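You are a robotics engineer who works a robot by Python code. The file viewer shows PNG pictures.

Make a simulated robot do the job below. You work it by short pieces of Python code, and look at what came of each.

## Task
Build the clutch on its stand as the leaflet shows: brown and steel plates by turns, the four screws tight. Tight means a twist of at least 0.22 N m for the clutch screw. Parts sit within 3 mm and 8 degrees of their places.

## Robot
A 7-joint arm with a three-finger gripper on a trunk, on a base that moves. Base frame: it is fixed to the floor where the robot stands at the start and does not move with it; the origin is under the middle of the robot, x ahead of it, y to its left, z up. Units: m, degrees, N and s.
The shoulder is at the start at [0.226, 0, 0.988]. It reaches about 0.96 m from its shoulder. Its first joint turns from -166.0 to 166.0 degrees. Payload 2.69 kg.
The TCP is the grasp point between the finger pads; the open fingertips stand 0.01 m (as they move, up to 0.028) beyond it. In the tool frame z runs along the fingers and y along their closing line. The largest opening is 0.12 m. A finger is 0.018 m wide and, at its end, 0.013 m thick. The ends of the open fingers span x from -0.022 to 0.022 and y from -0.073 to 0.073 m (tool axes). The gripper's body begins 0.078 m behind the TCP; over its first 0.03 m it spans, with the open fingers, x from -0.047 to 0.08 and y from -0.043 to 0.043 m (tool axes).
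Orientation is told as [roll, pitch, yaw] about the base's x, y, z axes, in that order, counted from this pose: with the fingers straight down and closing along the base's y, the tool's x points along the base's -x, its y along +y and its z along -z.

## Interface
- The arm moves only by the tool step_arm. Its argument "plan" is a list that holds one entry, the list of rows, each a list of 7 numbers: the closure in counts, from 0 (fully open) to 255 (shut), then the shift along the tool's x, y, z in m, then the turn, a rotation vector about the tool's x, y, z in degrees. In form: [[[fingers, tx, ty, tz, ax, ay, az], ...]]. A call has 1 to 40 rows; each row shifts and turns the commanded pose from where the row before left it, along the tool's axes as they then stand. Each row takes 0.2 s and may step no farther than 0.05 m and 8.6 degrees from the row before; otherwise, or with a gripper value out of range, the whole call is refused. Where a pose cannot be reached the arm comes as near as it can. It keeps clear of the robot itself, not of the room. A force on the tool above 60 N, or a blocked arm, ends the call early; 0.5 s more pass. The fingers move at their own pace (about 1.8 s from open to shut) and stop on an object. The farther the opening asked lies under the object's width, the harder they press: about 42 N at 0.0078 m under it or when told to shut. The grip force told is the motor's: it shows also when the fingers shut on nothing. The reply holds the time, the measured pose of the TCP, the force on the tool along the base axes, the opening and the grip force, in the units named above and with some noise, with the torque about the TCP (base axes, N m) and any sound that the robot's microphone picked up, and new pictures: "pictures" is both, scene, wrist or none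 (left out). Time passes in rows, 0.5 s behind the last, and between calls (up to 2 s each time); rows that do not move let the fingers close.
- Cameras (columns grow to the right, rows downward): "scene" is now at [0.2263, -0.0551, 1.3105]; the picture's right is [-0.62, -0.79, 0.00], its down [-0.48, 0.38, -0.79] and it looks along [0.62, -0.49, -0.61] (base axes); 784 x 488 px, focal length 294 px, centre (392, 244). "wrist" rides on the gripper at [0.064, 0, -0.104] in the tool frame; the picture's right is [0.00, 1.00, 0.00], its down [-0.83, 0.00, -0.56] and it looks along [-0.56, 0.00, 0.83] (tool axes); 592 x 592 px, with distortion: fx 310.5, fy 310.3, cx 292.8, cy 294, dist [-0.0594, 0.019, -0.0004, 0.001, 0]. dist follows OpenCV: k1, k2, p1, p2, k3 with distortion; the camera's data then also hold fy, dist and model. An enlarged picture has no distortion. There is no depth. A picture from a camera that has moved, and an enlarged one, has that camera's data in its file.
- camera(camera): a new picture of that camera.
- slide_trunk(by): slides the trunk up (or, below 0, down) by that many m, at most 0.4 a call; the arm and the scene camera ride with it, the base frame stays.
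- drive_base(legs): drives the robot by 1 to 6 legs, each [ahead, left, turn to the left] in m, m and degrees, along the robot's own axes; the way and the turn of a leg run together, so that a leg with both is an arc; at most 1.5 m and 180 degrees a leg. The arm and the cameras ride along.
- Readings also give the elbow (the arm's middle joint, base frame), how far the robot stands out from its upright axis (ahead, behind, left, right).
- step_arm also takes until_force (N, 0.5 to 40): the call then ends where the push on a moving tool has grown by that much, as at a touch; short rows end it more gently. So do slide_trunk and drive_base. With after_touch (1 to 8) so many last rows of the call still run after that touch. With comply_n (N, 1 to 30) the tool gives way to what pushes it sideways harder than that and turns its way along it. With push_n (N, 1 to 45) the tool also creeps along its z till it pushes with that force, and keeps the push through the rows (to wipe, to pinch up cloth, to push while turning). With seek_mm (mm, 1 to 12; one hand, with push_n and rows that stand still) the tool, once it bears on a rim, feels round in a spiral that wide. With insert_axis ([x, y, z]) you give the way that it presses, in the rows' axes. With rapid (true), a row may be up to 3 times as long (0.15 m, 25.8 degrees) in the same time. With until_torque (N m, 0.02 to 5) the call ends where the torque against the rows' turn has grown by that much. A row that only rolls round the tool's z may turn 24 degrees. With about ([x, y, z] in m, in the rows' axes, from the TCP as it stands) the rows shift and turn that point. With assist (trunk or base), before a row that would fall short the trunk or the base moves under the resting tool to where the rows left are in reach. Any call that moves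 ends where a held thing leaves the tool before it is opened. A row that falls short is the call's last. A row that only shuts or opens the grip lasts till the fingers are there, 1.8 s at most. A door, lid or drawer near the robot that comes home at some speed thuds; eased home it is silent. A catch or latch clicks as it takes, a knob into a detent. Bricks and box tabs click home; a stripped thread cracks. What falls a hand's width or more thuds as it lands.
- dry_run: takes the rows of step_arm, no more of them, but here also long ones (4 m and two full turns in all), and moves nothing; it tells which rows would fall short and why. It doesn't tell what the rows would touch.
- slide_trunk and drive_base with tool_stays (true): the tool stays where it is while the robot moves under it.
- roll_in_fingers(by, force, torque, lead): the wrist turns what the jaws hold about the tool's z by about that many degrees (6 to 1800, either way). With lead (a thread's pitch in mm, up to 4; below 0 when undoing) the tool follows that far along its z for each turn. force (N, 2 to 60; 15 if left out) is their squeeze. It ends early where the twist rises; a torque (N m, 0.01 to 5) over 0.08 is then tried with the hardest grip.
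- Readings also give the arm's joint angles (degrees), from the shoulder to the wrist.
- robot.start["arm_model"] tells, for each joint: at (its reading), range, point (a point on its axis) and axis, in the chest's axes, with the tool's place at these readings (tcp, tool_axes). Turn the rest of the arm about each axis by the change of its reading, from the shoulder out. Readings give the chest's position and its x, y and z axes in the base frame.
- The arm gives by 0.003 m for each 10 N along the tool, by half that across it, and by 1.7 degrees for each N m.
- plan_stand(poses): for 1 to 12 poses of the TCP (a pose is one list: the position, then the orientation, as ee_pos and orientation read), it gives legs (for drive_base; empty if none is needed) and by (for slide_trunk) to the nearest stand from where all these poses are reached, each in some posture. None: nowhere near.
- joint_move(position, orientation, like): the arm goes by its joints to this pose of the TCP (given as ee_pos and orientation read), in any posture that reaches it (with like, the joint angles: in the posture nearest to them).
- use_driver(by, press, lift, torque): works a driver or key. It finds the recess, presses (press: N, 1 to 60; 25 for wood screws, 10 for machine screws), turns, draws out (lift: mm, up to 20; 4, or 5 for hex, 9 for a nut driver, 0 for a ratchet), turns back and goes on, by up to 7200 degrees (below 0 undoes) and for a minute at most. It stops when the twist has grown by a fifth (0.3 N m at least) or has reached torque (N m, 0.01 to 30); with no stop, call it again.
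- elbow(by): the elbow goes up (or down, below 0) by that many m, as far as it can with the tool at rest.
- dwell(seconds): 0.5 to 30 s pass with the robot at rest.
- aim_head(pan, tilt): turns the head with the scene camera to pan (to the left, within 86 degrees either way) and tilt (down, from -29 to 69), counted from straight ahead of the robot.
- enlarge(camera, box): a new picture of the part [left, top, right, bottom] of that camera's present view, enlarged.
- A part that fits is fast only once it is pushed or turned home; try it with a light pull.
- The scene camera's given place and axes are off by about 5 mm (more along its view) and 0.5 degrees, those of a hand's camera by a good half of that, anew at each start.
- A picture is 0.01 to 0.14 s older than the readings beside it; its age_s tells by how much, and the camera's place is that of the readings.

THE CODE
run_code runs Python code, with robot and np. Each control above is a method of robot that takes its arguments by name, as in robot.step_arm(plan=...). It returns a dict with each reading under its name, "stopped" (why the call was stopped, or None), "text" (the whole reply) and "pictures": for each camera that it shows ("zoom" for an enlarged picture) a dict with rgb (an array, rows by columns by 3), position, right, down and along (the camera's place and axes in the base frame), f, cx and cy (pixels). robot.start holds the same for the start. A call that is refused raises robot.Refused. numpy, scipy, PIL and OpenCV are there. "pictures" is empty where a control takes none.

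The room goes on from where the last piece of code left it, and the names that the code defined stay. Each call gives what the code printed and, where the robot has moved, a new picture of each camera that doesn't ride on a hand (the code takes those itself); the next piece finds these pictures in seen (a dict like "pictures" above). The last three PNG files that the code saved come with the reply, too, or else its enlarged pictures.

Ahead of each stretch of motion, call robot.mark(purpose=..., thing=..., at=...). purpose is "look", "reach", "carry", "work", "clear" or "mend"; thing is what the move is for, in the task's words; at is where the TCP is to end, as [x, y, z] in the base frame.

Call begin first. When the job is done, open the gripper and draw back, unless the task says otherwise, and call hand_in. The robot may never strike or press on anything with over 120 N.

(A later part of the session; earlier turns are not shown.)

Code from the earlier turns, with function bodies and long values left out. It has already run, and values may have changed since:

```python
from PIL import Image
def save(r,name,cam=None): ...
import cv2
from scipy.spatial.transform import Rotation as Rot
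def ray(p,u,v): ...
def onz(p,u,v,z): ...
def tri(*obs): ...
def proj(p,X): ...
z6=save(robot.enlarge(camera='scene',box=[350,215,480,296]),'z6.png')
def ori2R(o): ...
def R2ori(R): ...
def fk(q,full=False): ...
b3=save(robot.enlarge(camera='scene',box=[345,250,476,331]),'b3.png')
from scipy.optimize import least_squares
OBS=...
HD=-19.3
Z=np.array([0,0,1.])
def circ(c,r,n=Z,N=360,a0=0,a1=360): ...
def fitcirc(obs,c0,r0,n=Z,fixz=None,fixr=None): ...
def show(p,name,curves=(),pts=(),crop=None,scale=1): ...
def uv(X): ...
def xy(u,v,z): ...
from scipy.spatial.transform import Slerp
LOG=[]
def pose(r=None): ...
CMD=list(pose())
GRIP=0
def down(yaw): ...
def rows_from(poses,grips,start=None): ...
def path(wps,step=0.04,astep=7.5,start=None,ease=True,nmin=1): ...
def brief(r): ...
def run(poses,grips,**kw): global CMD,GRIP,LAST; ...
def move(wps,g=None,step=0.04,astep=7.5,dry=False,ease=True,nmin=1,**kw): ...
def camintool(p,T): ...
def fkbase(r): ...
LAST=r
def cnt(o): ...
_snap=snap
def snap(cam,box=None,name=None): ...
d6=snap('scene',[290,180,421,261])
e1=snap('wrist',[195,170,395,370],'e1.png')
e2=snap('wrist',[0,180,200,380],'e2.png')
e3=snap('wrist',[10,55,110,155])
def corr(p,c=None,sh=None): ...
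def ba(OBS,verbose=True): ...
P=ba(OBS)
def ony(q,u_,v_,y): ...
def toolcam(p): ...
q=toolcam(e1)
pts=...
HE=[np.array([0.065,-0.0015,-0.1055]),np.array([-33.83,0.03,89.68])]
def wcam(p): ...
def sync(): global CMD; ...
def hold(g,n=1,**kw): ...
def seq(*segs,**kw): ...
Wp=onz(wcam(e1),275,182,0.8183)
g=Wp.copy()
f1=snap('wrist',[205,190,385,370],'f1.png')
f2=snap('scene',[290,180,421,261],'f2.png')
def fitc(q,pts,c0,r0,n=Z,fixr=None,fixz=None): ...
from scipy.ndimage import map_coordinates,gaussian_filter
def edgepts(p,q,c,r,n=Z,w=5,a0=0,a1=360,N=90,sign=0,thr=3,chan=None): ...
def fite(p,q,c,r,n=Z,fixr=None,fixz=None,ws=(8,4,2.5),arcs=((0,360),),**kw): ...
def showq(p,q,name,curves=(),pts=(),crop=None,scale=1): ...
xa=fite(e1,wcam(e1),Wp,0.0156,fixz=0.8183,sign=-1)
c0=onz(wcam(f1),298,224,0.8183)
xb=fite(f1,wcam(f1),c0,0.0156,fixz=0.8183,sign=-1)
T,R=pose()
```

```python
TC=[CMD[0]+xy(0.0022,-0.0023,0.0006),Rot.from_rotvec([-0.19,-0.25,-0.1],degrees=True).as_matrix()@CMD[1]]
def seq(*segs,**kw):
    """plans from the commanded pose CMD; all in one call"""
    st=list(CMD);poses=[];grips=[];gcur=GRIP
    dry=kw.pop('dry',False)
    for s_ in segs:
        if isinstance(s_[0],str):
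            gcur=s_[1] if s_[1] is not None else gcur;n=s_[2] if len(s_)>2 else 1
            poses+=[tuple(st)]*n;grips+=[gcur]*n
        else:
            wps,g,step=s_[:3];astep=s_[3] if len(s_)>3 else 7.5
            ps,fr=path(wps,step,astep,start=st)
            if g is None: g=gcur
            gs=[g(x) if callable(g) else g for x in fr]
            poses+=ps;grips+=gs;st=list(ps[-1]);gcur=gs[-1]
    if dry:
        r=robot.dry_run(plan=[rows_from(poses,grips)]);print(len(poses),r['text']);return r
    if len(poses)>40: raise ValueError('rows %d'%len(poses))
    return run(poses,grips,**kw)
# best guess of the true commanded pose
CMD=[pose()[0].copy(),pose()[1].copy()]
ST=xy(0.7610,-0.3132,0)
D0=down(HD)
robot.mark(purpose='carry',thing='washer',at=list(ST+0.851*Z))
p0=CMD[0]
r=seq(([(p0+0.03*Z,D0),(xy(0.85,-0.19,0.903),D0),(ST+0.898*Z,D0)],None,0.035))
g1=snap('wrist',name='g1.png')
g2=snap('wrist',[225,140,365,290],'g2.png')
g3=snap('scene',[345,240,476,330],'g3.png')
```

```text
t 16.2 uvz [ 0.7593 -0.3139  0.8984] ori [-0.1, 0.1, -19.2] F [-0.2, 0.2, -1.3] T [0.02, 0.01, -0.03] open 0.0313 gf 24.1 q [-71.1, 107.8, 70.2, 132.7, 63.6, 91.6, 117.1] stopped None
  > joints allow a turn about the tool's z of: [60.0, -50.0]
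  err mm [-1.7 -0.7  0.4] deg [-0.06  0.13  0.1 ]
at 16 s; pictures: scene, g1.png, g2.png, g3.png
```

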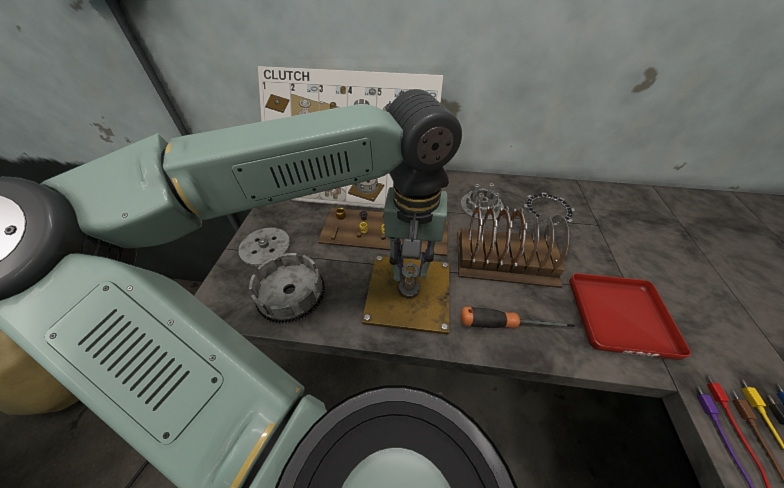

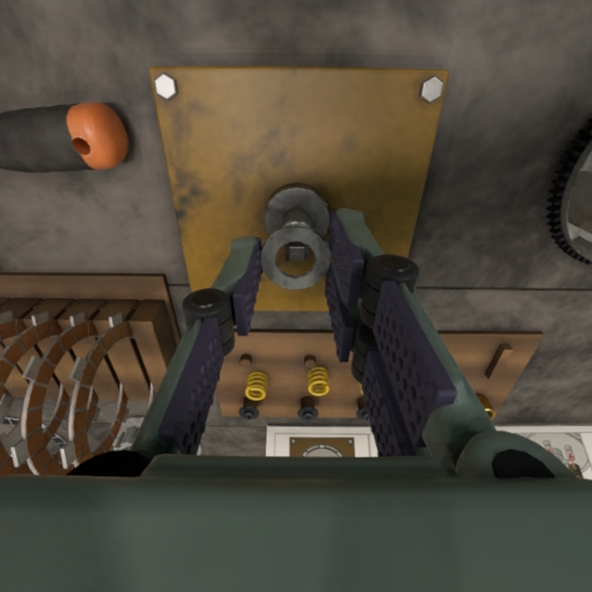

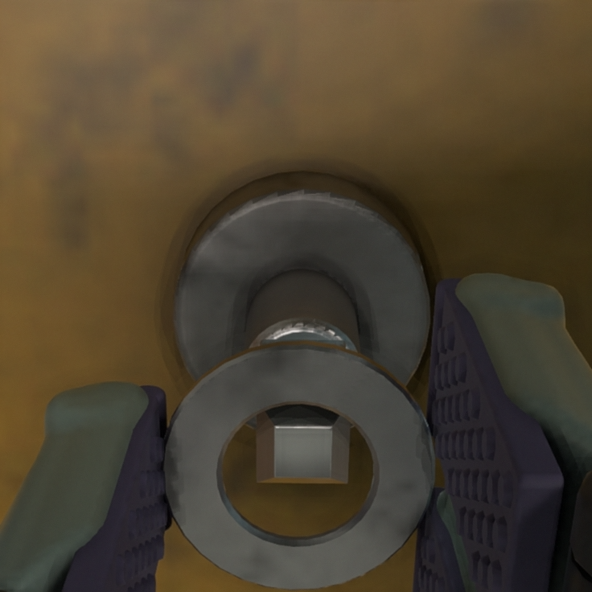

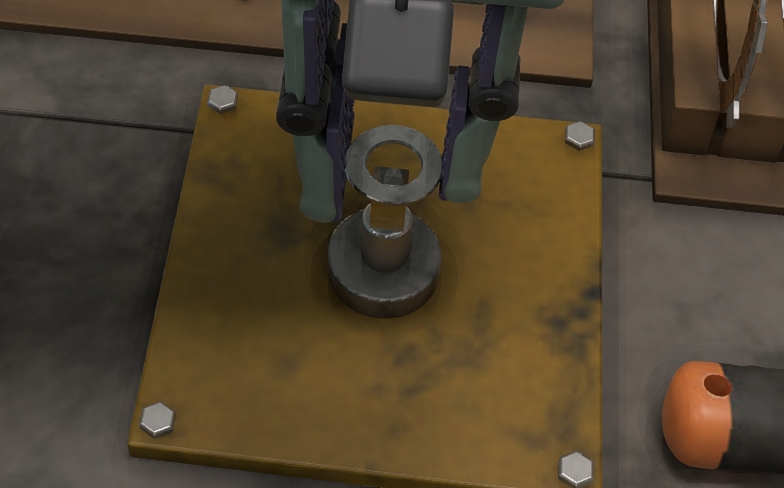

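```python
g4=snap('wrist',[115,36,215,136]);g5=snap('wrist',[382,40,482,140])
Image.fromarray(np.hstack([g4['rgb'],g5['rgb']])).save('g45.png')
q=wcam(g2)
print('top',uv(onz(q,303,452,0.867)),[uv(onz(q,*a,0.867)) for a in [(274,427),(332,427),(332,477),(274,477)]])
print('sq',[uv(onz(q,*a,0.863)) for a in [(257,483),(349,483)]])
xb=fite(g2,q,ST+0.822*Z,0.02,fixz=0.822,arcs=((90,270),));print('boss',xb,uv(xb[0][:3]))
T,R=pose()
xw=fite(g2,q,T+R@np.array([0,0,0.02]),0.016,fixr=0.01595,sign=-1);print('washer',xw,uv(xw[0][:3]),R.T@(xw[0][:3]-T))
xi=fite(g2,q,xw[0][:3],0.009,fixz=xw[0][2]);print('washer hole',xi,uv(xi[0][:3]))
_=showq(g2,q,'o.png',[circ(xb[0][:3],xb[0][3]),circ(xw[0][:3],xw[0][3]),circ(xi[0][:3],xi[0][3]),circ(ST+0.822*Z,0.008),circ(ST+0.845*Z,0.008)],scale=1.5)
print(camintool(g2,pose()),uv(fkbase(LAST)[0]))
```

```text
top [ 0.7624 -0.313   0.867 ] [array([ 0.759 , -0.3167,  0.867 ]), array([ 0.7589, -0.3095,  0.867 ]), array([ 0.7659, -0.3093,  0.867 ]), array([ 0.766 , -0.3167,  0.867 ])]
sq [array([ 0.769, -0.319,  0.863]), array([ 0.7689, -0.3068,  0.863 ])]
boss (array([ 0.6161, -0.547 ,  0.822 ,  0.02  ]), 0.132, 40) [ 0.7623 -0.3126  0.822 ]
washer (array([ 0.6133, -0.5472,  0.8781,  0.0159]), 0.061, 68) [ 0.7597 -0.3137  0.8781] [-0.0004  0.0002  0.0203]
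washer hole (array([ 0.6133, -0.5473,  0.8781,  0.0089]), 0.026, 76) [ 0.7597 -0.3138  0.8781]
(array([ 0.0649, -0.0021, -0.1036]), array([-33.8145,  -0.0726,  89.8136])) [ 0.7592 -0.314   0.8991]
at 16 s; pictures: g45.png, o.png
```

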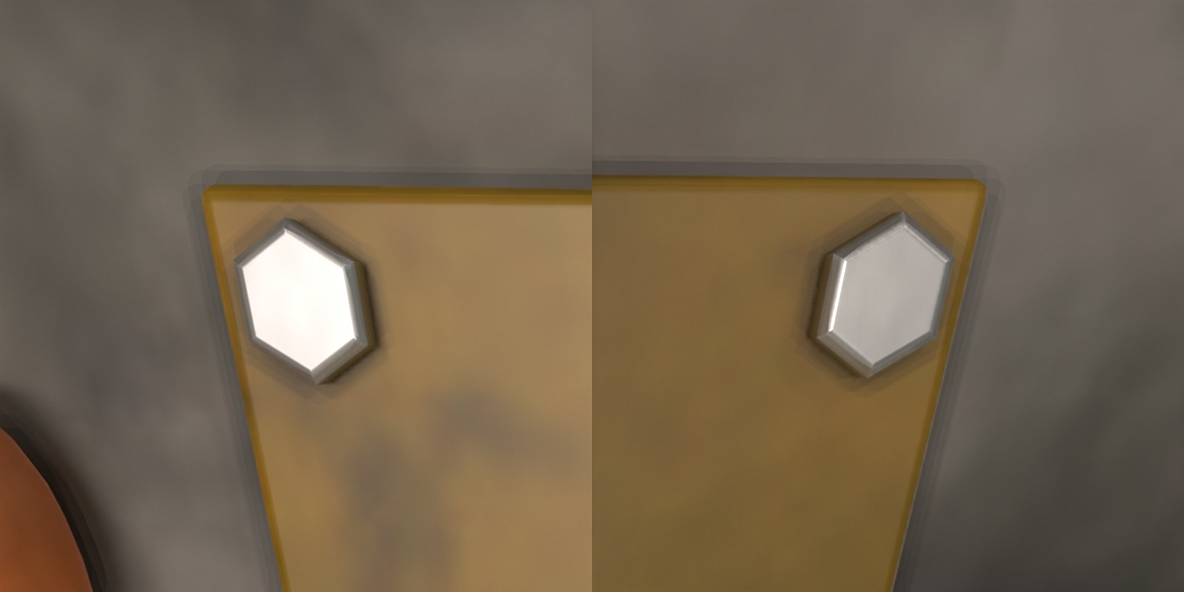

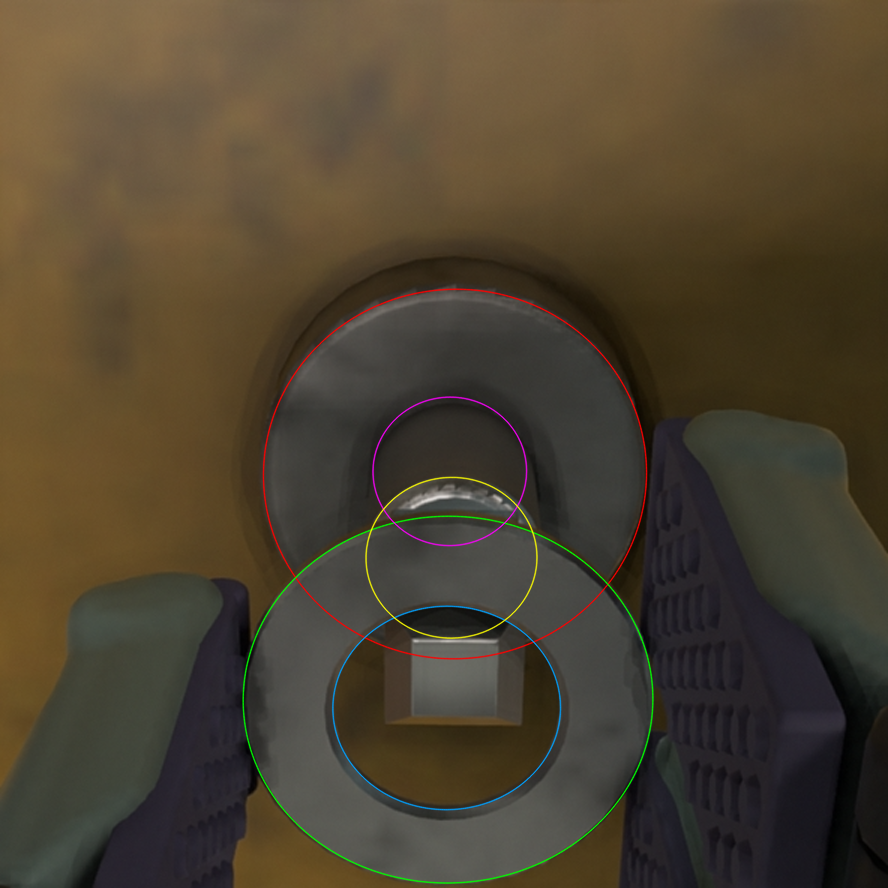

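```python
ST=xy(0.7623,-0.3129,0)
held=np.array([-0.0004,0.0002,0.0202])
def goto_rel(target,R=None):
    """command pose that brings the measured pose to target, if the present offset stays"""
    T,Rm=pose()
    return CMD[0]+(target-T)
tg=ST+0.8905*Z-D0@np.array([held[0],held[1],0])
r=seq(([(goto_rel(tg),D0)],None,0.004))
print(uv(pose()[0]-tg)*1000)
g6=snap('wrist',[225,170,365,310],'g6.png')
q=wcam(g6);print(camintool(g6,pose()),uv(fkbase(LAST)[0]))
xb=fite(g6,q,ST+0.822*Z,0.02,fixz=0.822,arcs=((90,270),));print('boss',xb,uv(xb[0][:3]))
```

```text
t 17.3 uvz [ 0.7623 -0.3119  0.8903] ori [-0.2, 0.2, -19.2] F [-0.2, -0.5, 0.0] T [0.0, 0.0, -0.03] open 0.0313 gf 24.2 q [-71.3, 107.1, 71.6, 132.8, 64.9, 91.1, 117.6] stopped None
  > joints allow a turn about the tool's z of: [60.0, -50.0]
  err mm [-1.3  0.6  0.2] deg [-0.12  0.25  0.1 ]
[ 0.4189  1.2306 -0.2   ]
(array([ 0.064 , -0.0008, -0.1028]), array([-33.8922,   0.0738,  89.6804])) [ 0.7618 -0.3106  0.8904]
boss (array([ 0.6158, -0.5483,  0.822 ,  0.0197]), 0.086, 35) [ 0.7624 -0.314   0.822 ]
at 17 s; pictures: scene, g6.png
```

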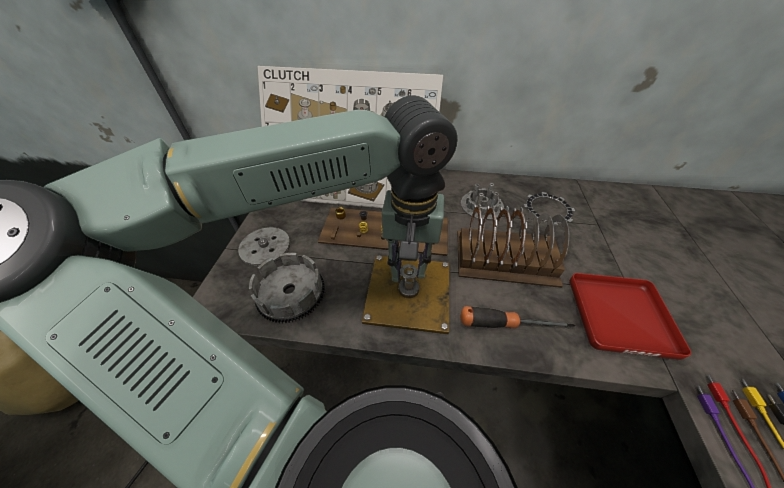

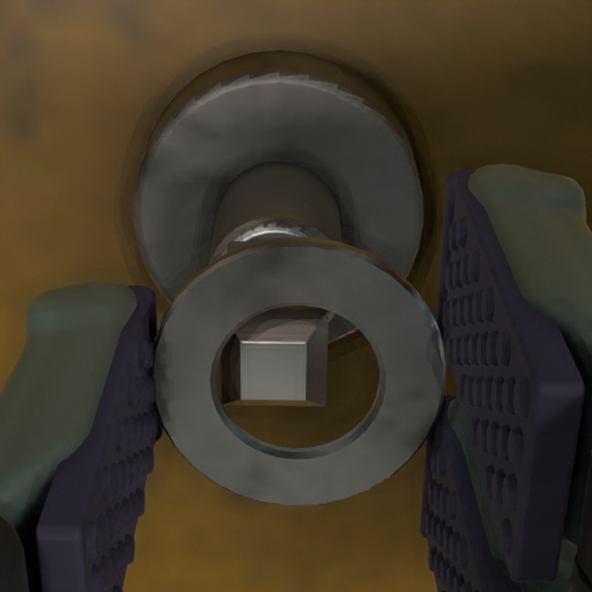

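```python
print('top',uv(onz(q,274,371,0.867)), 'washer',uv(pose()[0]+pose()[1]@held))
d=onz(q,274,371,0.867)-(pose()[0]+pose()[1]@held);d[2]=-0.003;print(uv(d))
r=seq(([(CMD[0]+d,D0)],None,0.003))
g7=snap('wrist',[225,170,365,310],'g7.png')
q=wcam(g7);print(camintool(g7,pose()),uv(fkbase(LAST)[0]))
xb=fite(g7,q,ST+0.822*Z,0.02,fixz=0.822,arcs=((90,270),));print('boss',xb,uv(xb[0][:3]))
```

```text
top [ 0.7631 -0.3145  0.867 ] washer [ 0.7626 -0.3117  0.8701]
[ 0.0004 -0.0027 -0.003 ]
t 18.2 uvz [ 0.7632 -0.3147  0.8892] ori [-0.2, 0.1, -19.2] F [0.1, 0.4, 0.3] T [0.02, 0.0, -0.02] open 0.0313 gf 23.5 q [-70.6, 107.2, 71.9, 132.9, 65.2, 90.8, 117.0] stopped None
  > joints allow a turn about the tool's z of: [60.0, -60.0]
  err mm [-0.8  0.4  2.1] deg [-0.16  0.16  0.1 ]
(array([ 0.0647, -0.0009, -0.1023]), array([-33.9139,   0.109 ,  89.6264])) [ 0.7627 -0.3144  0.8888]
boss (array([ 0.6173, -0.5482,  0.822 ,  0.0205]), 0.104, 31) [ 0.7638 -0.3133  0.822 ]
at 18 s; pictures: scene, g7.png
```

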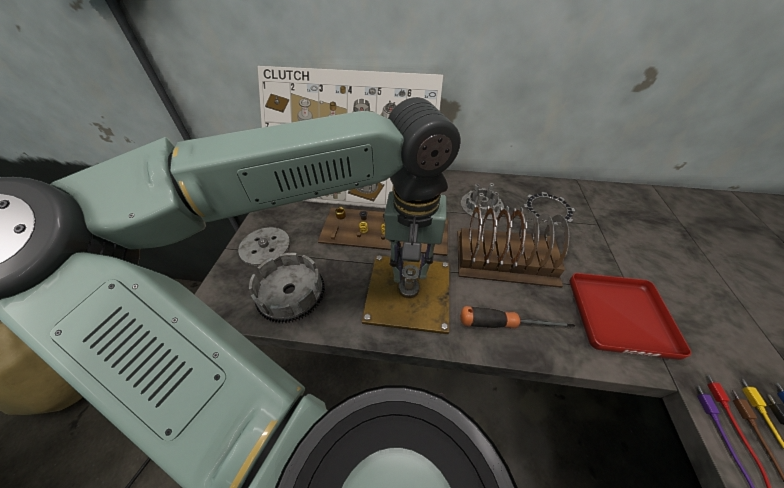

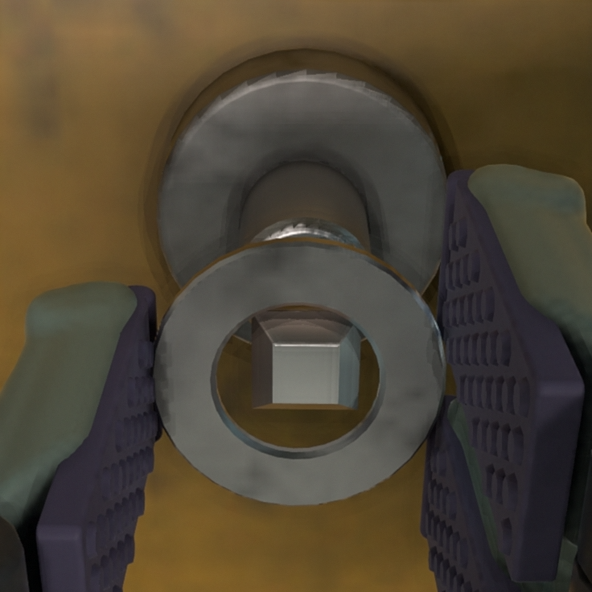

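```python
print('top',uv(onz(q,306,374,0.867)), 'washer',uv(pose()[0]+pose()[1]@held))
r=seq(([(CMD[0]+xy(0.0003,0.0005,-0.0375),D0)],None,0.006),until_force=8)
g8=snap('wrist',[225,170,365,310],'g8.png')
g9=snap('scene',[345,240,476,330],'g9.png')
print(camintool(g8,pose()),uv(fkbase(LAST)[0]))
```

```text
top [ 0.7638 -0.3138  0.867 ] washer [ 0.7636 -0.3146  0.869 ]
t 19.4 uvz [ 0.7634 -0.3164  0.886 ] ori [0.2, 0.0, -19.2] F [-0.5, 0.0, 0.9] T [0.0, 0.01, 0.02] open 0.0313 gf 23.9 q [-70.3, 107.2, 72.2, 132.9, 65.4, 90.8, 116.7] stopped stopped in row 3: the force on the tool changed by as much as was asked; the commanded pose now lies on the row's line, as far along as the tool got
  > joints allow a turn about the tool's z of: [60.0, -60.0]
  > stopped in row 3: the force on the tool changed by as much as was asked; the commanded pose now lies on the row's line, as far along as the tool got
  err mm [-1.  -1.7 36.4] deg [ 0.19 -0.07  0.1 ]
(array([ 0.0645,  0.0018, -0.1056]), array([-33.6564,  -0.1012,  89.8347])) [ 0.7631 -0.3151  0.8872]
at 19 s; pictures: scene, g8.png, g9.png
```

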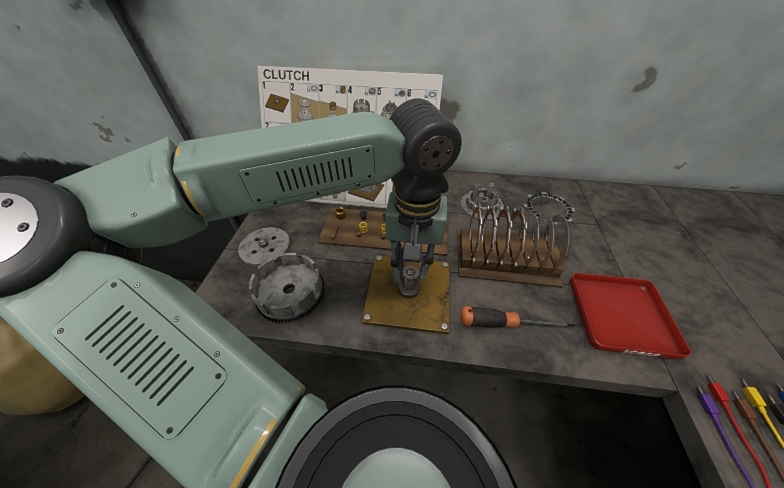

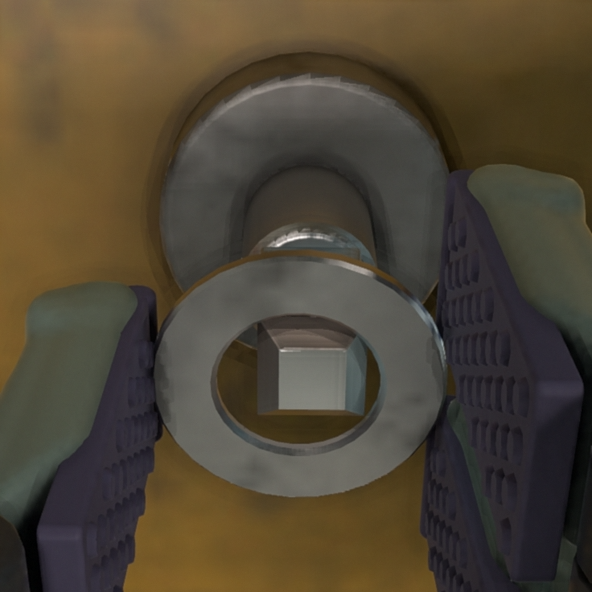

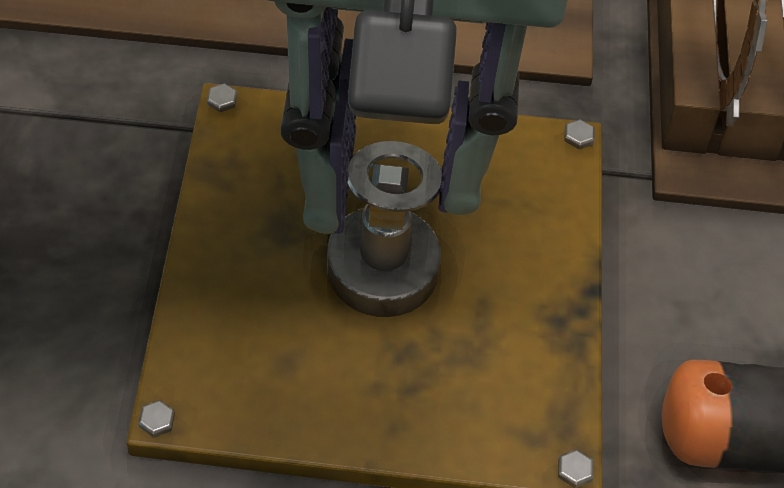

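```python
import re
def run(poses,grips,**kw):
    global LAST,CMD,GRIP
    rows=rows_from(poses,grips);st=list(CMD)
    off=fkbase(LAST)[0]-CMD[0]
    r=robot.step_arm(plan=[rows],**kw);LAST=r;GRIP=grips[-1]
    pf,Rf=fkbase(r)
    if any(k in kw for k in ('push_n','comply_n','seek_mm')): CMD=[pf.copy(),poses[-1][1].copy()]
    elif r['stopped']:
        m=re.search(r'row (\d+)',r['stopped']);k=int(m.group(1)) if m else len(poses)
        al=[tuple(st)]+list(poses);best=None
        for j in range(max(1,k-3),min(k,len(poses))+1):
            a,b=al[j-1][0],al[j][0];t=np.clip((pf-a)@(b-a)/max((b-a)@(b-a),1e-12),0,1);c=a+t*(b-a)
            if best is None or np.linalg.norm(c-pf)<=best[0]: best=(np.linalg.norm(c-pf),c,Slerp([0,1],Rot.from_matrix([al[j-1][1],al[j][1]]))(t).as_matrix())
        CMD=[best[1],best[2]];GRIP=grips[min(k,len(poses))-1]
    else: CMD=[poses[-1][0].copy(),poses[-1][1].copy()]
    LOG.append((r,list(CMD)))
    brief(r)
    print('  fk',uv(pf),'fk-cmd mm',np.round(uv(pf-CMD[0])*1000,1),'read-cmd',np.round(uv(pose(r)[0]-CMD[0])*1000,1),'deg',np.round(Rot.from_matrix(Rf@CMD[1].T).as_rotvec(degrees=True),2),'chest',r['chest position'])
    return r
CMD=[xy(0.7640,-0.3151,0.886),D0]
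q=toolcam(g8)
n0=np.array([np.sin(0.17),0,np.cos(0.17)])
best=[]
for a in np.radians([4,6,8,10,12,14]):
    n_=np.array([np.sin(a),0,np.cos(a)]);x=fite(g8,q,[0,0,0.02],0.01595,n=n_,fixr=0.01595,sign=-1);print(np.degrees(a),x)
print('shaft top in tool',onz(q,312,379,0.020),onz(q,312,379,0.019))
```

```text
4.0 (array([-0.0011,  0.0004,  0.0216,  0.0159]), 0.081, 70)
6.000000000000001 (array([-0.0009,  0.0004,  0.0208,  0.0159]), 0.041, 72)
8.0 (array([-0.0011,  0.0003,  0.0205,  0.0159]), 0.059, 77)
10.0 (array([0.0004, 0.    , 0.0174, 0.0159]), 0.102, 66)
12.000000000000002 (array([0.0003, 0.0001, 0.0187, 0.0159]), 0.06, 47)
14.0 (array([0.0005, 0.0001, 0.019 , 0.0159]), 0.073, 43)
shaft top in tool [-0.0001  0.0016  0.02  ] [0.0004 0.0016 0.019 ]
at 19 s; pictures: none, as the robot has not moved
```

```python
r=seq(([(CMD[0]+xy(-0.0009,0.0012,0),D0)],None,0.003),('still',None,3))
g10=snap('wrist',[225,170,365,310],'g10.png')
```

```text
t 20.2 uvz [ 0.7623 -0.3136  0.8863] ori [0.1, 0.0, -19.2] F [0.6, -0.1, -0.9] T [0.0, 0.02, 0.02] open 0.0313 gf 24.1 q [-70.6, 107.1, 72.2, 133.0, 65.5, 90.9, 117.0] stopped None
  > mean force: [0.0, -0.01, -0.07]
  > joints allow a turn about the tool's z of: [60.0, -60.0]
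  fk [ 0.7625 -0.3132  0.8868] fk-cmd mm [-0.6  0.7  0.8] read-cmd [-0.8  0.3  0.3] deg [0.14 0.04 0.06] chest [0.211, -0.4214, 0.9866]
at 20 s; pictures: scene, g10.png
```

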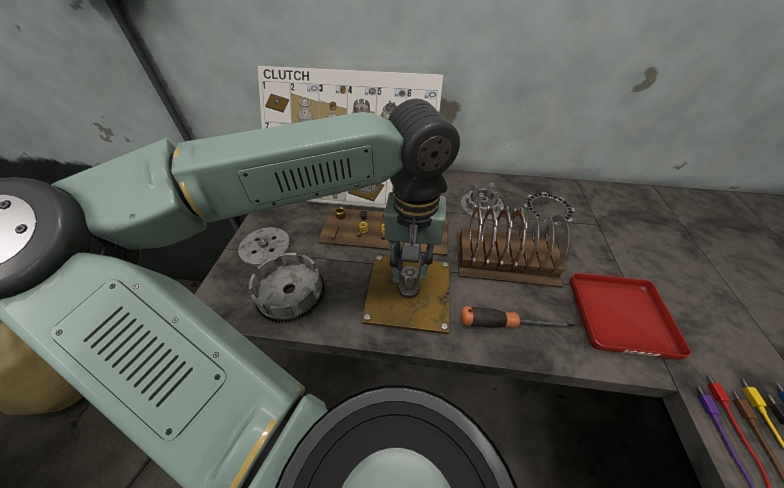

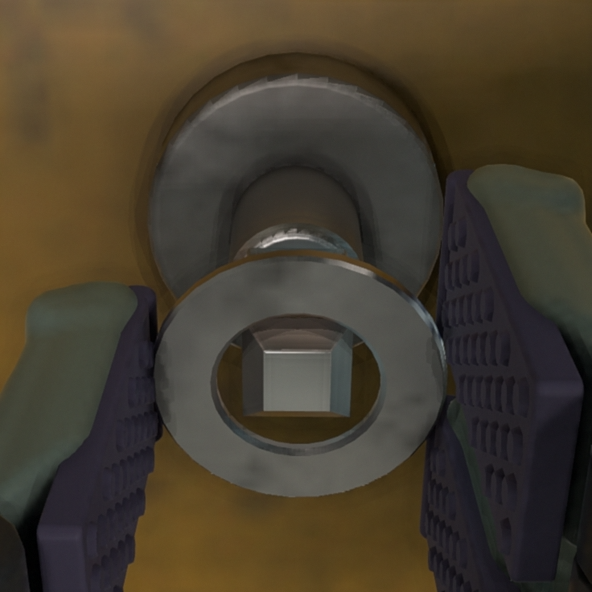

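```python
r=seq(([(CMD[0]+xy(0,0,-0.0345),D0)],None,0.005),until_force=9)
g8=snap('wrist',[225,170,365,310],'g8.png')
g9=snap('scene',[345,240,476,330],'g9.png')
```

```text
t 22.3 uvz [ 0.7612 -0.3142  0.8512] ori [0.1, 0.3, -19.2] F [-3.0, 1.3, 1.6] T [0.02, 0.04, -0.03] open 0.0313 gf 23.6 q [-70.2, 105.0, 77.2, 135.2, 70.2, 88.3, 115.9] stopped None
  > joints allow a turn about the tool's z of: [60.0, -80.0]
  fk [ 0.761  -0.3136  0.8521] fk-cmd mm [-2.1  0.3  0.6] read-cmd [-1.9 -0.3 -0.3] deg [0.15 0.27 0.07] chest [0.2108, -0.4213, 0.9867]
at 22 s; pictures: scene, g8.png, g9.png
```

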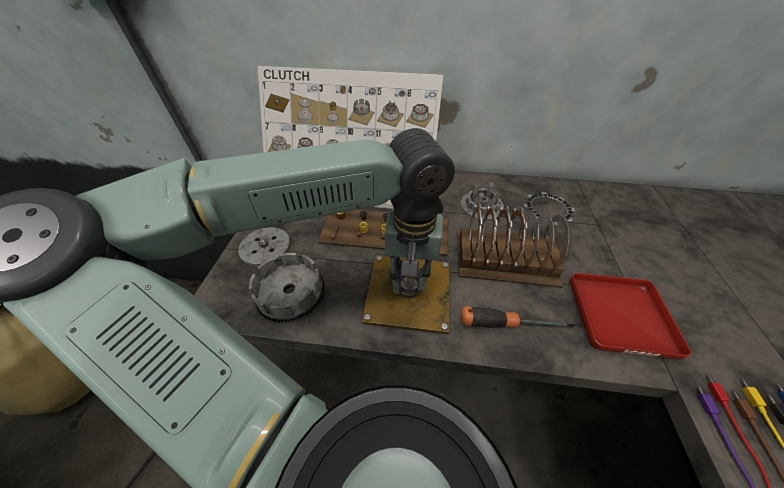

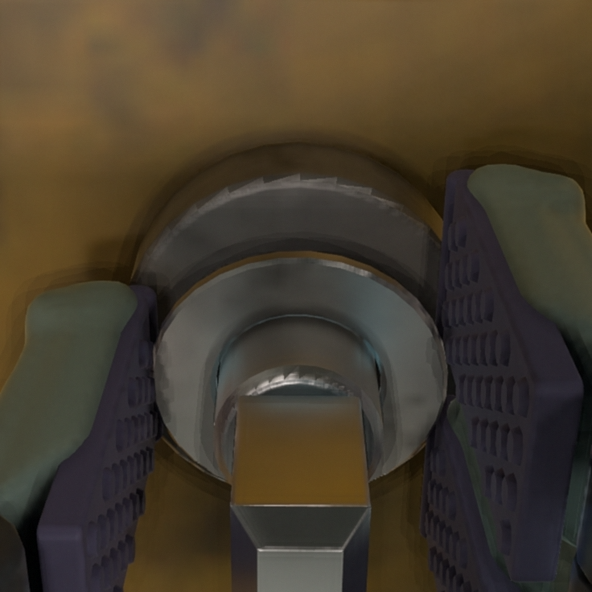

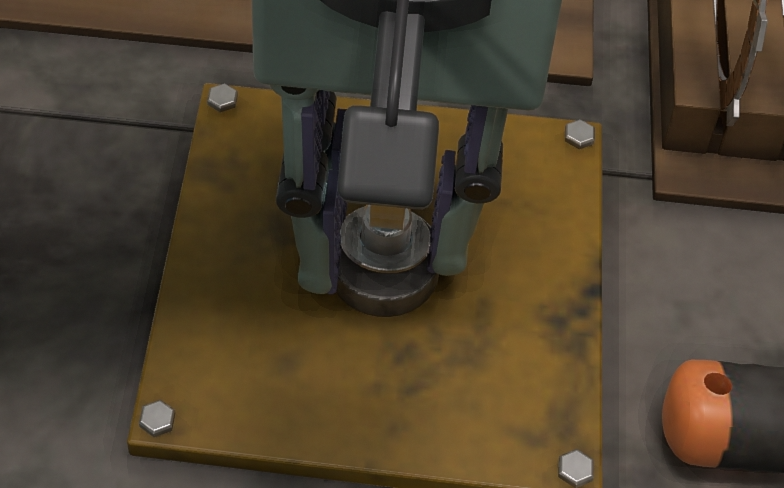

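```python
robot.mark(purpose='clear',thing='washer',at=list(CMD[0]+0.05*Z))
r=seq(('grip',cnt(0.043),1),('still',None,1))
BU=xy(0.950,-0.1325,0)
robot.mark(purpose='reach',thing='bush',at=list(BU+0.838*Z))
p0=CMD[0]
r=seq(([(p0+0.045*Z,D0),(p0+xy(0.04,0.04,0.062),D0),(BU+xy(-0.015,-0.012,0.89),D0),(BU+0.865*Z,D0)],cnt(0.040),0.04),('still',None,1))
h1=snap('wrist',[225,170,365,310],'h1.png')
h2=snap('scene',[345,240,476,330],'h2.png')
```

```text
t 23.1 uvz [ 0.7623 -0.3137  0.8514] ori [0.0, -0.2, -19.1] F [-0.7, -0.2, 0.7] T [0.0, 0.04, 0.01] open 0.043 gf 0.0 q [-70.3, 105.0, 77.1, 135.4, 70.6, 88.1, 115.8] stopped None
  > mean force: [-0.69, 0.27, 0.56]
  > joints allow a turn about the tool's z of: [60.0, -80.0]
  fk [ 0.7621 -0.3136  0.852 ] fk-cmd mm [-1.   0.3  0.5] read-cmd [-0.8  0.2 -0.1] deg [ 0.01 -0.21  0.04] chest [0.211, -0.4214, 0.9866]
t 25.5 uvz [ 0.9511 -0.1335  0.8641] ori [-0.3, 0.2, -19.2] F [0.1, -0.4, -0.4] T [0.01, 0.02, 0.01] open 0.0398 gf 0.0 q [-64.2, 100.0, 83.5, 90.1, 79.5, 96.3, 155.2] stopped None
  > joints allow a turn about the tool's z of: [10.0, -330.0]
  fk [ 0.9495 -0.134   0.8636] fk-cmd mm [-0.5 -1.5 -1.4] read-cmd [ 1.1 -1.  -0.9] deg [-0.36  0.23  0.05] chest [0.2102, -0.4224, 0.9863]
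at 26 s; pictures: scene, h1.png, h2.png
```

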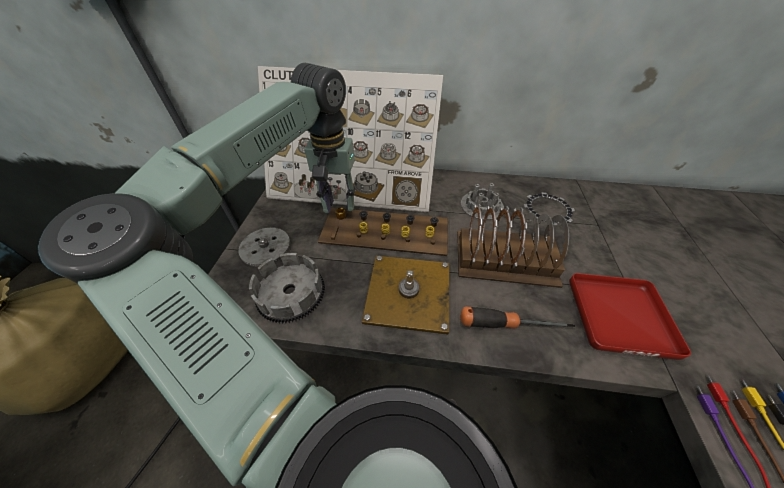

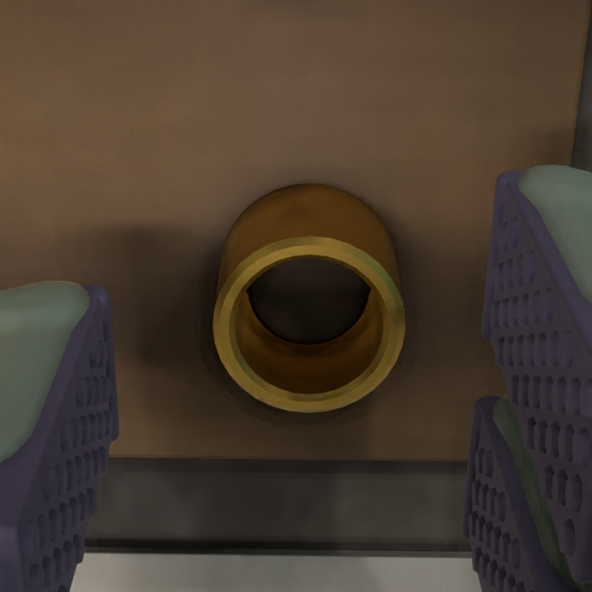

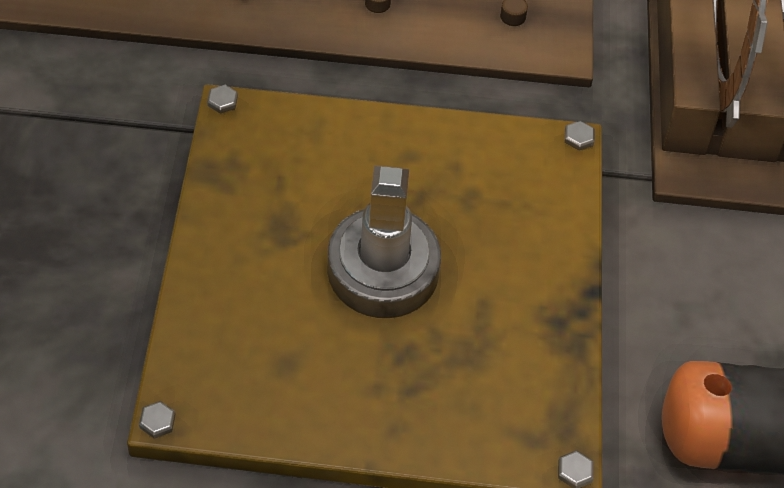

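```python
def est(r=None):
    r=r or LAST
    pf,Rf=fkbase(r);pr,Rr=pose(r)
    return 0.7*pf+0.3*pr,Rot.from_matrix([Rf,Rr]).mean([0.5,0.5]).as_matrix()
def snap(cam,box=None,name=None):
    p=_snap(cam,box,name);p['read']=est();p['open']=LAST['opening'];return p
h1['read']=est();q=wcam(h1)
c0=onz(q,309,324,0.828)
xo=fite(h1,q,c0,0.011,fixz=0.828,chan=[0.3,0.7,-0.5],sign=-1);xi=fite(h1,q,c0,0.0085,fixz=0.828,ws=(5,3),chan=[0.3,0.7,-0.5],sign=1)
print(xo,uv(xo[0][:3]),xi,uv(xi[0][:3]),uv(est()[0]))
g=xo[0][:3].copy();g[2]=0.8375
robot.mark(purpose='reach',thing='bush',at=list(g))
r=seq(([(g,D0)],cnt(0.034),0.012),('still',None,1),('grip',cnt(0.0155),1),('still',None,1))
h3=snap('wrist',[225,200,365,340],'h3.png')
```

```text
(array([ 0.854 , -0.4395,  0.828 ,  0.0114]), 0.028, 90) [ 0.9513 -0.1325  0.828 ] (array([ 0.8538, -0.4394,  0.828 ,  0.009 ]), 0.058, 82) [ 0.951  -0.1326  0.828 ] [ 0.95   -0.1338  0.8637]
t 28.0 uvz [ 0.9502 -0.1328  0.8381] ori [-0.3, 0.1, -19.2] F [-0.4, -0.6, 0.2] T [0.0, 0.01, 0.0] open 0.0223 gf 25.3 q [-64.5, 98.1, 85.5, 91.3, 81.4, 94.3, 154.9] stopped None
  > mean force: [0.05, -0.06, -0.14]
  > joints allow a turn about the tool's z of: [10.0, -330.0]
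  fk [ 0.9491 -0.1336  0.8363] fk-cmd mm [-2.2 -1.  -1.2] read-cmd [-1.1 -0.3  0.6] deg [-0.25  0.28 -0.03] chest [0.2102, -0.4224, 0.9863]
at 28 s; pictures: scene, h3.png
```

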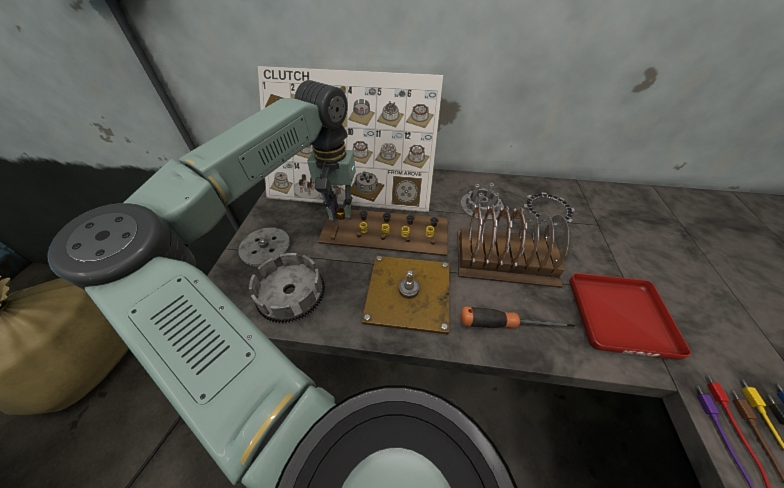

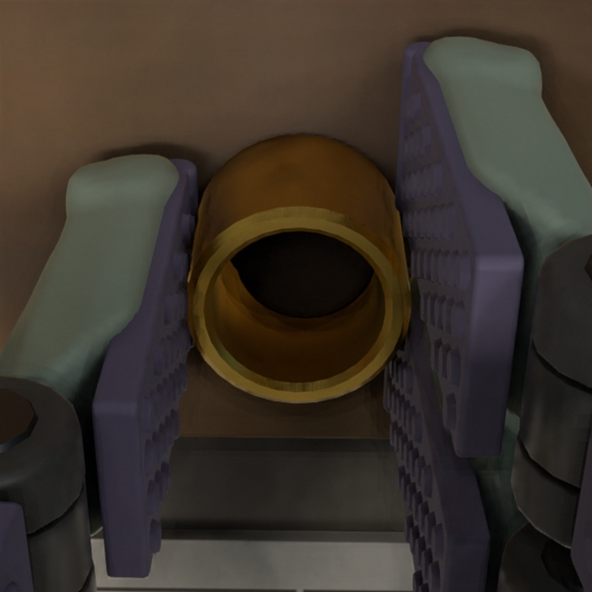

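```python
RS=[x[0] if isinstance(x,tuple) else x for x in LOG]
print([x['clock'] for x in RS])
byt={x['clock']:x for x in RS}
for p,t in ((g2,16.2),(g4,16.2),(g5,16.2),(g6,17.3),(g7,18.2),(g10,20.2),(g8,22.3),(e1,11.1),(e2,11.1),(e3,11.1),(f1,13.6)): p['read']=est(byt[t])
obs=[(wcam(g2),303,427),(wcam(g6),274,342),(wcam(g7),306,345),(wcam(g10),297,351),(wcam(g8),300,549)]
X,res=tri(*obs);print('near top edge',uv(X),res)
obs=[(wcam(g2),274,427),(wcam(g6),241,342),(wcam(g7),273,345),(wcam(g10),264,351),(wcam(g8),258,549)]
A_,res=tri(*obs);print(uv(A_),res)
obs=[(wcam(g2),332,427),(wcam(g6),307,342),(wcam(g7),339,345),(wcam(g10),331,351),(wcam(g8),342,549)]
B_,res=tri(*obs);print(uv(B_),res,np.linalg.norm(A_-B_))
print('bolts',uv(onz(wcam(g4),299,299,0.8157)),uv(onz(wcam(g5),889-592,295,0.8157)),uv(onz(wcam(e3),272,292,0.8157)))
q=toolcam(h3);c0=onz(q,300,304,0.009)
xo=fite(h3,q,c0,0.0114,fixr=0.0114,chan=[0.3,0.7,-0.5],sign=-1);print(xo)
xi=fite(h3,q,xo[0][:3],0.009,fixz=xo[0][2],ws=(5,3),chan=[0.3,0.7,-0.5],sign=1);print(xi)
_=showq(h3,q,'o.png',[circ(xo[0][:3],0.0114),circ(xi[0][:3],xi[0][3]),circ(xo[0][:3]+0.0215*Z,0.0114),circ(xo[0][:3]+0.0215*Z,0.0088)],scale=1.5)
```

```text
[7.8, 11.1, 13.6, 16.2, 17.3, 18.2, 19.4, 20.2, 22.3, 23.1, 25.5, 28.0]
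near top edge [ 0.7595 -0.3135  0.8666] [0.0004, 0.0001, 0.0005, 0.0003, 0.0003]
[ 0.7595 -0.3171  0.8667] [0.0003, 0.0001, 0.0005, 0.0004, 0.0003]
[ 0.7595 -0.3099  0.8665] [0.0004, 0.0001, 0.0005, 0.0003, 0.0003] 0.007199403016629343
bolts [ 0.6919 -0.3818  0.8157] [ 0.6924 -0.2433  0.8157] [ 0.83   -0.2443  0.8157]
(array([-0.0007,  0.0001,  0.0087,  0.0114]), 0.025, 65)
(array([-0.0008,  0.    ,  0.0087,  0.0088]), 0.017, 75)
at 28 s; pictures: o.png
```

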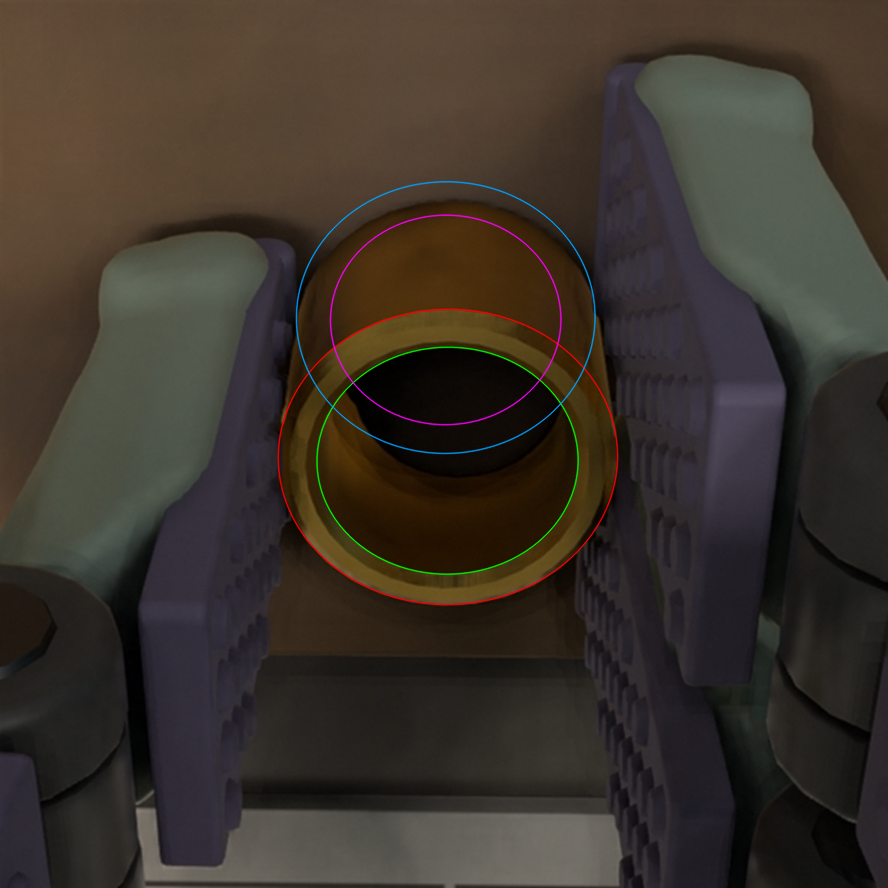

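```python
def sq(c,h,yaw=HD):
    a=np.radians(yaw);e1=np.array([np.cos(a),np.sin(a),0]);e2=np.array([-e1[1],e1[0],0])
    return np.array([c+h*(s1_*e1+s2_*e2) for s1_,s2_ in [(1,1),(1,-1),(-1,-1),(-1,1),(1,1)]])
def standmodel(S): return [circ(S+0.8105*Z,0.02),circ(S+0.822*Z,0.02),circ(S+0.8435*Z,0.008),sq(S+0.8636*Z,0.006),sq(S+0.8666*Z,0.0036),circ(S+0.822*Z,0.008)]
S=xy(0.762,-0.3133,0)
i1=showq(z6,corr(z6),None,standmodel(S),crop=[520,100,640,250],scale=5)
i2=showq(b3,corr(b3),None,standmodel(S),crop=[310,115,460,302],scale=4)
Image.fromarray(np.hstack([i1[:748],i2[:748]])).save('o.png')
i1=showq(g10,wcam(g10),None,standmodel(S),scale=1.2);i2=showq(g8,wcam(g8),None,standmodel(S),scale=1.2)
Image.fromarray(np.hstack([i1,i2])).save('o2.png')
```

```text
at 28 s; pictures: o.png, o2.png
```

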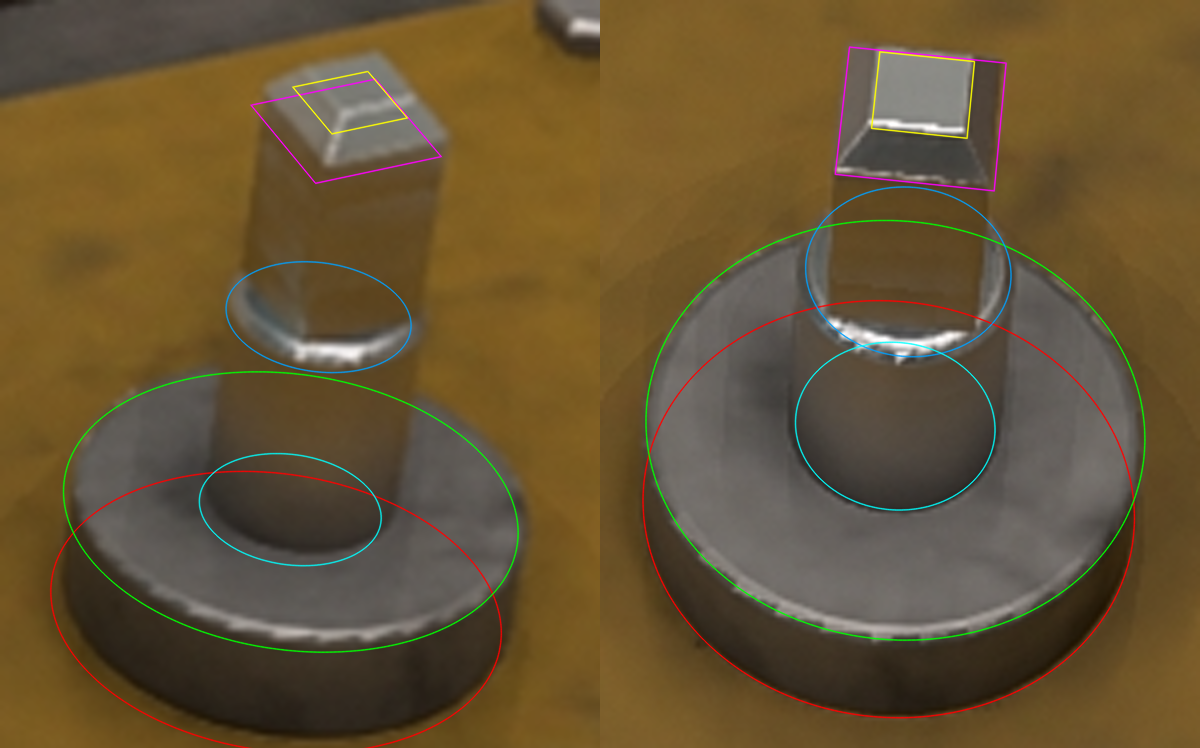

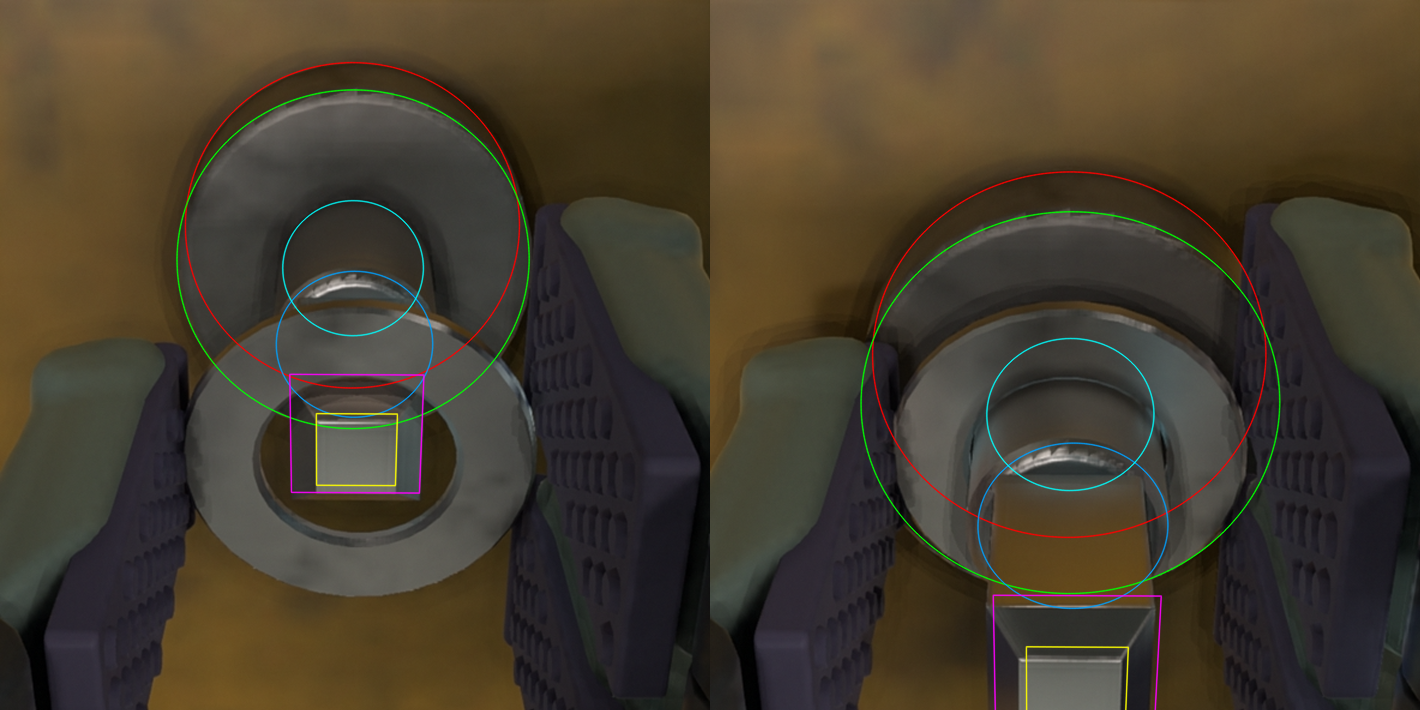

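```python
ST=xy(0.7614,-0.3134,0)
robot.mark(purpose='carry',thing='bush',at=list(ST+0.856*Z))
p0=CMD[0];c=xy(0.7617,-0.3138,0)
r=seq(([(p0+0.03*Z,D0),(p0+xy(-0.04,-0.035,0.075),D0),(c+xy(0.01,0.01,0.922),D0),(c+0.912*Z,D0)],None,0.035),([(c+0.901*Z,D0)],None,0.006),('still',None,1))
h4=snap('wrist',[225,170,365,310],'h4.png')
h5=snap('scene',[345,240,476,330],'h5.png')
q=wcam(h4);T,R=est();print('bush axis',uv(T+R@np.array([-0.0007,0.0001,0.028])))
def standmodel(S): return [circ(S+0.8115*Z,0.02),circ(S+0.8235*Z,0.02),circ(S+0.826*Z,0.016),circ(S+0.826*Z,0.0089),sq(S+0.866*Z,0.006),sq(S+0.869*Z,0.0036)]
_=showq(h4,q,'o.png',standmodel(ST),scale=1.5)
```

```text
t 31.3 uvz [ 0.7611 -0.3129  0.9023] ori [-0.3, 0.1, -19.2] F [-0.4, -0.3, -0.6] T [0.0, 0.01, 0.02] open 0.0223 gf 25.5 q [-71.3, 107.9, 69.9, 132.2, 63.2, 91.8, 117.8] stopped None
  > joints allow a turn about the tool's z of: [60.0, -50.0]
  fk [ 0.7601 -0.3139  0.9014] fk-cmd mm [-1.6 -0.1  0.4] read-cmd [-0.6  0.9  1.3] deg [-0.28  0.16 -0.06] chest [0.2102, -0.4224, 0.9859]
bush axis [ 0.761  -0.3137  0.8737]
at 31 s; pictures: scene, h4.png, h5.png, o.png
```

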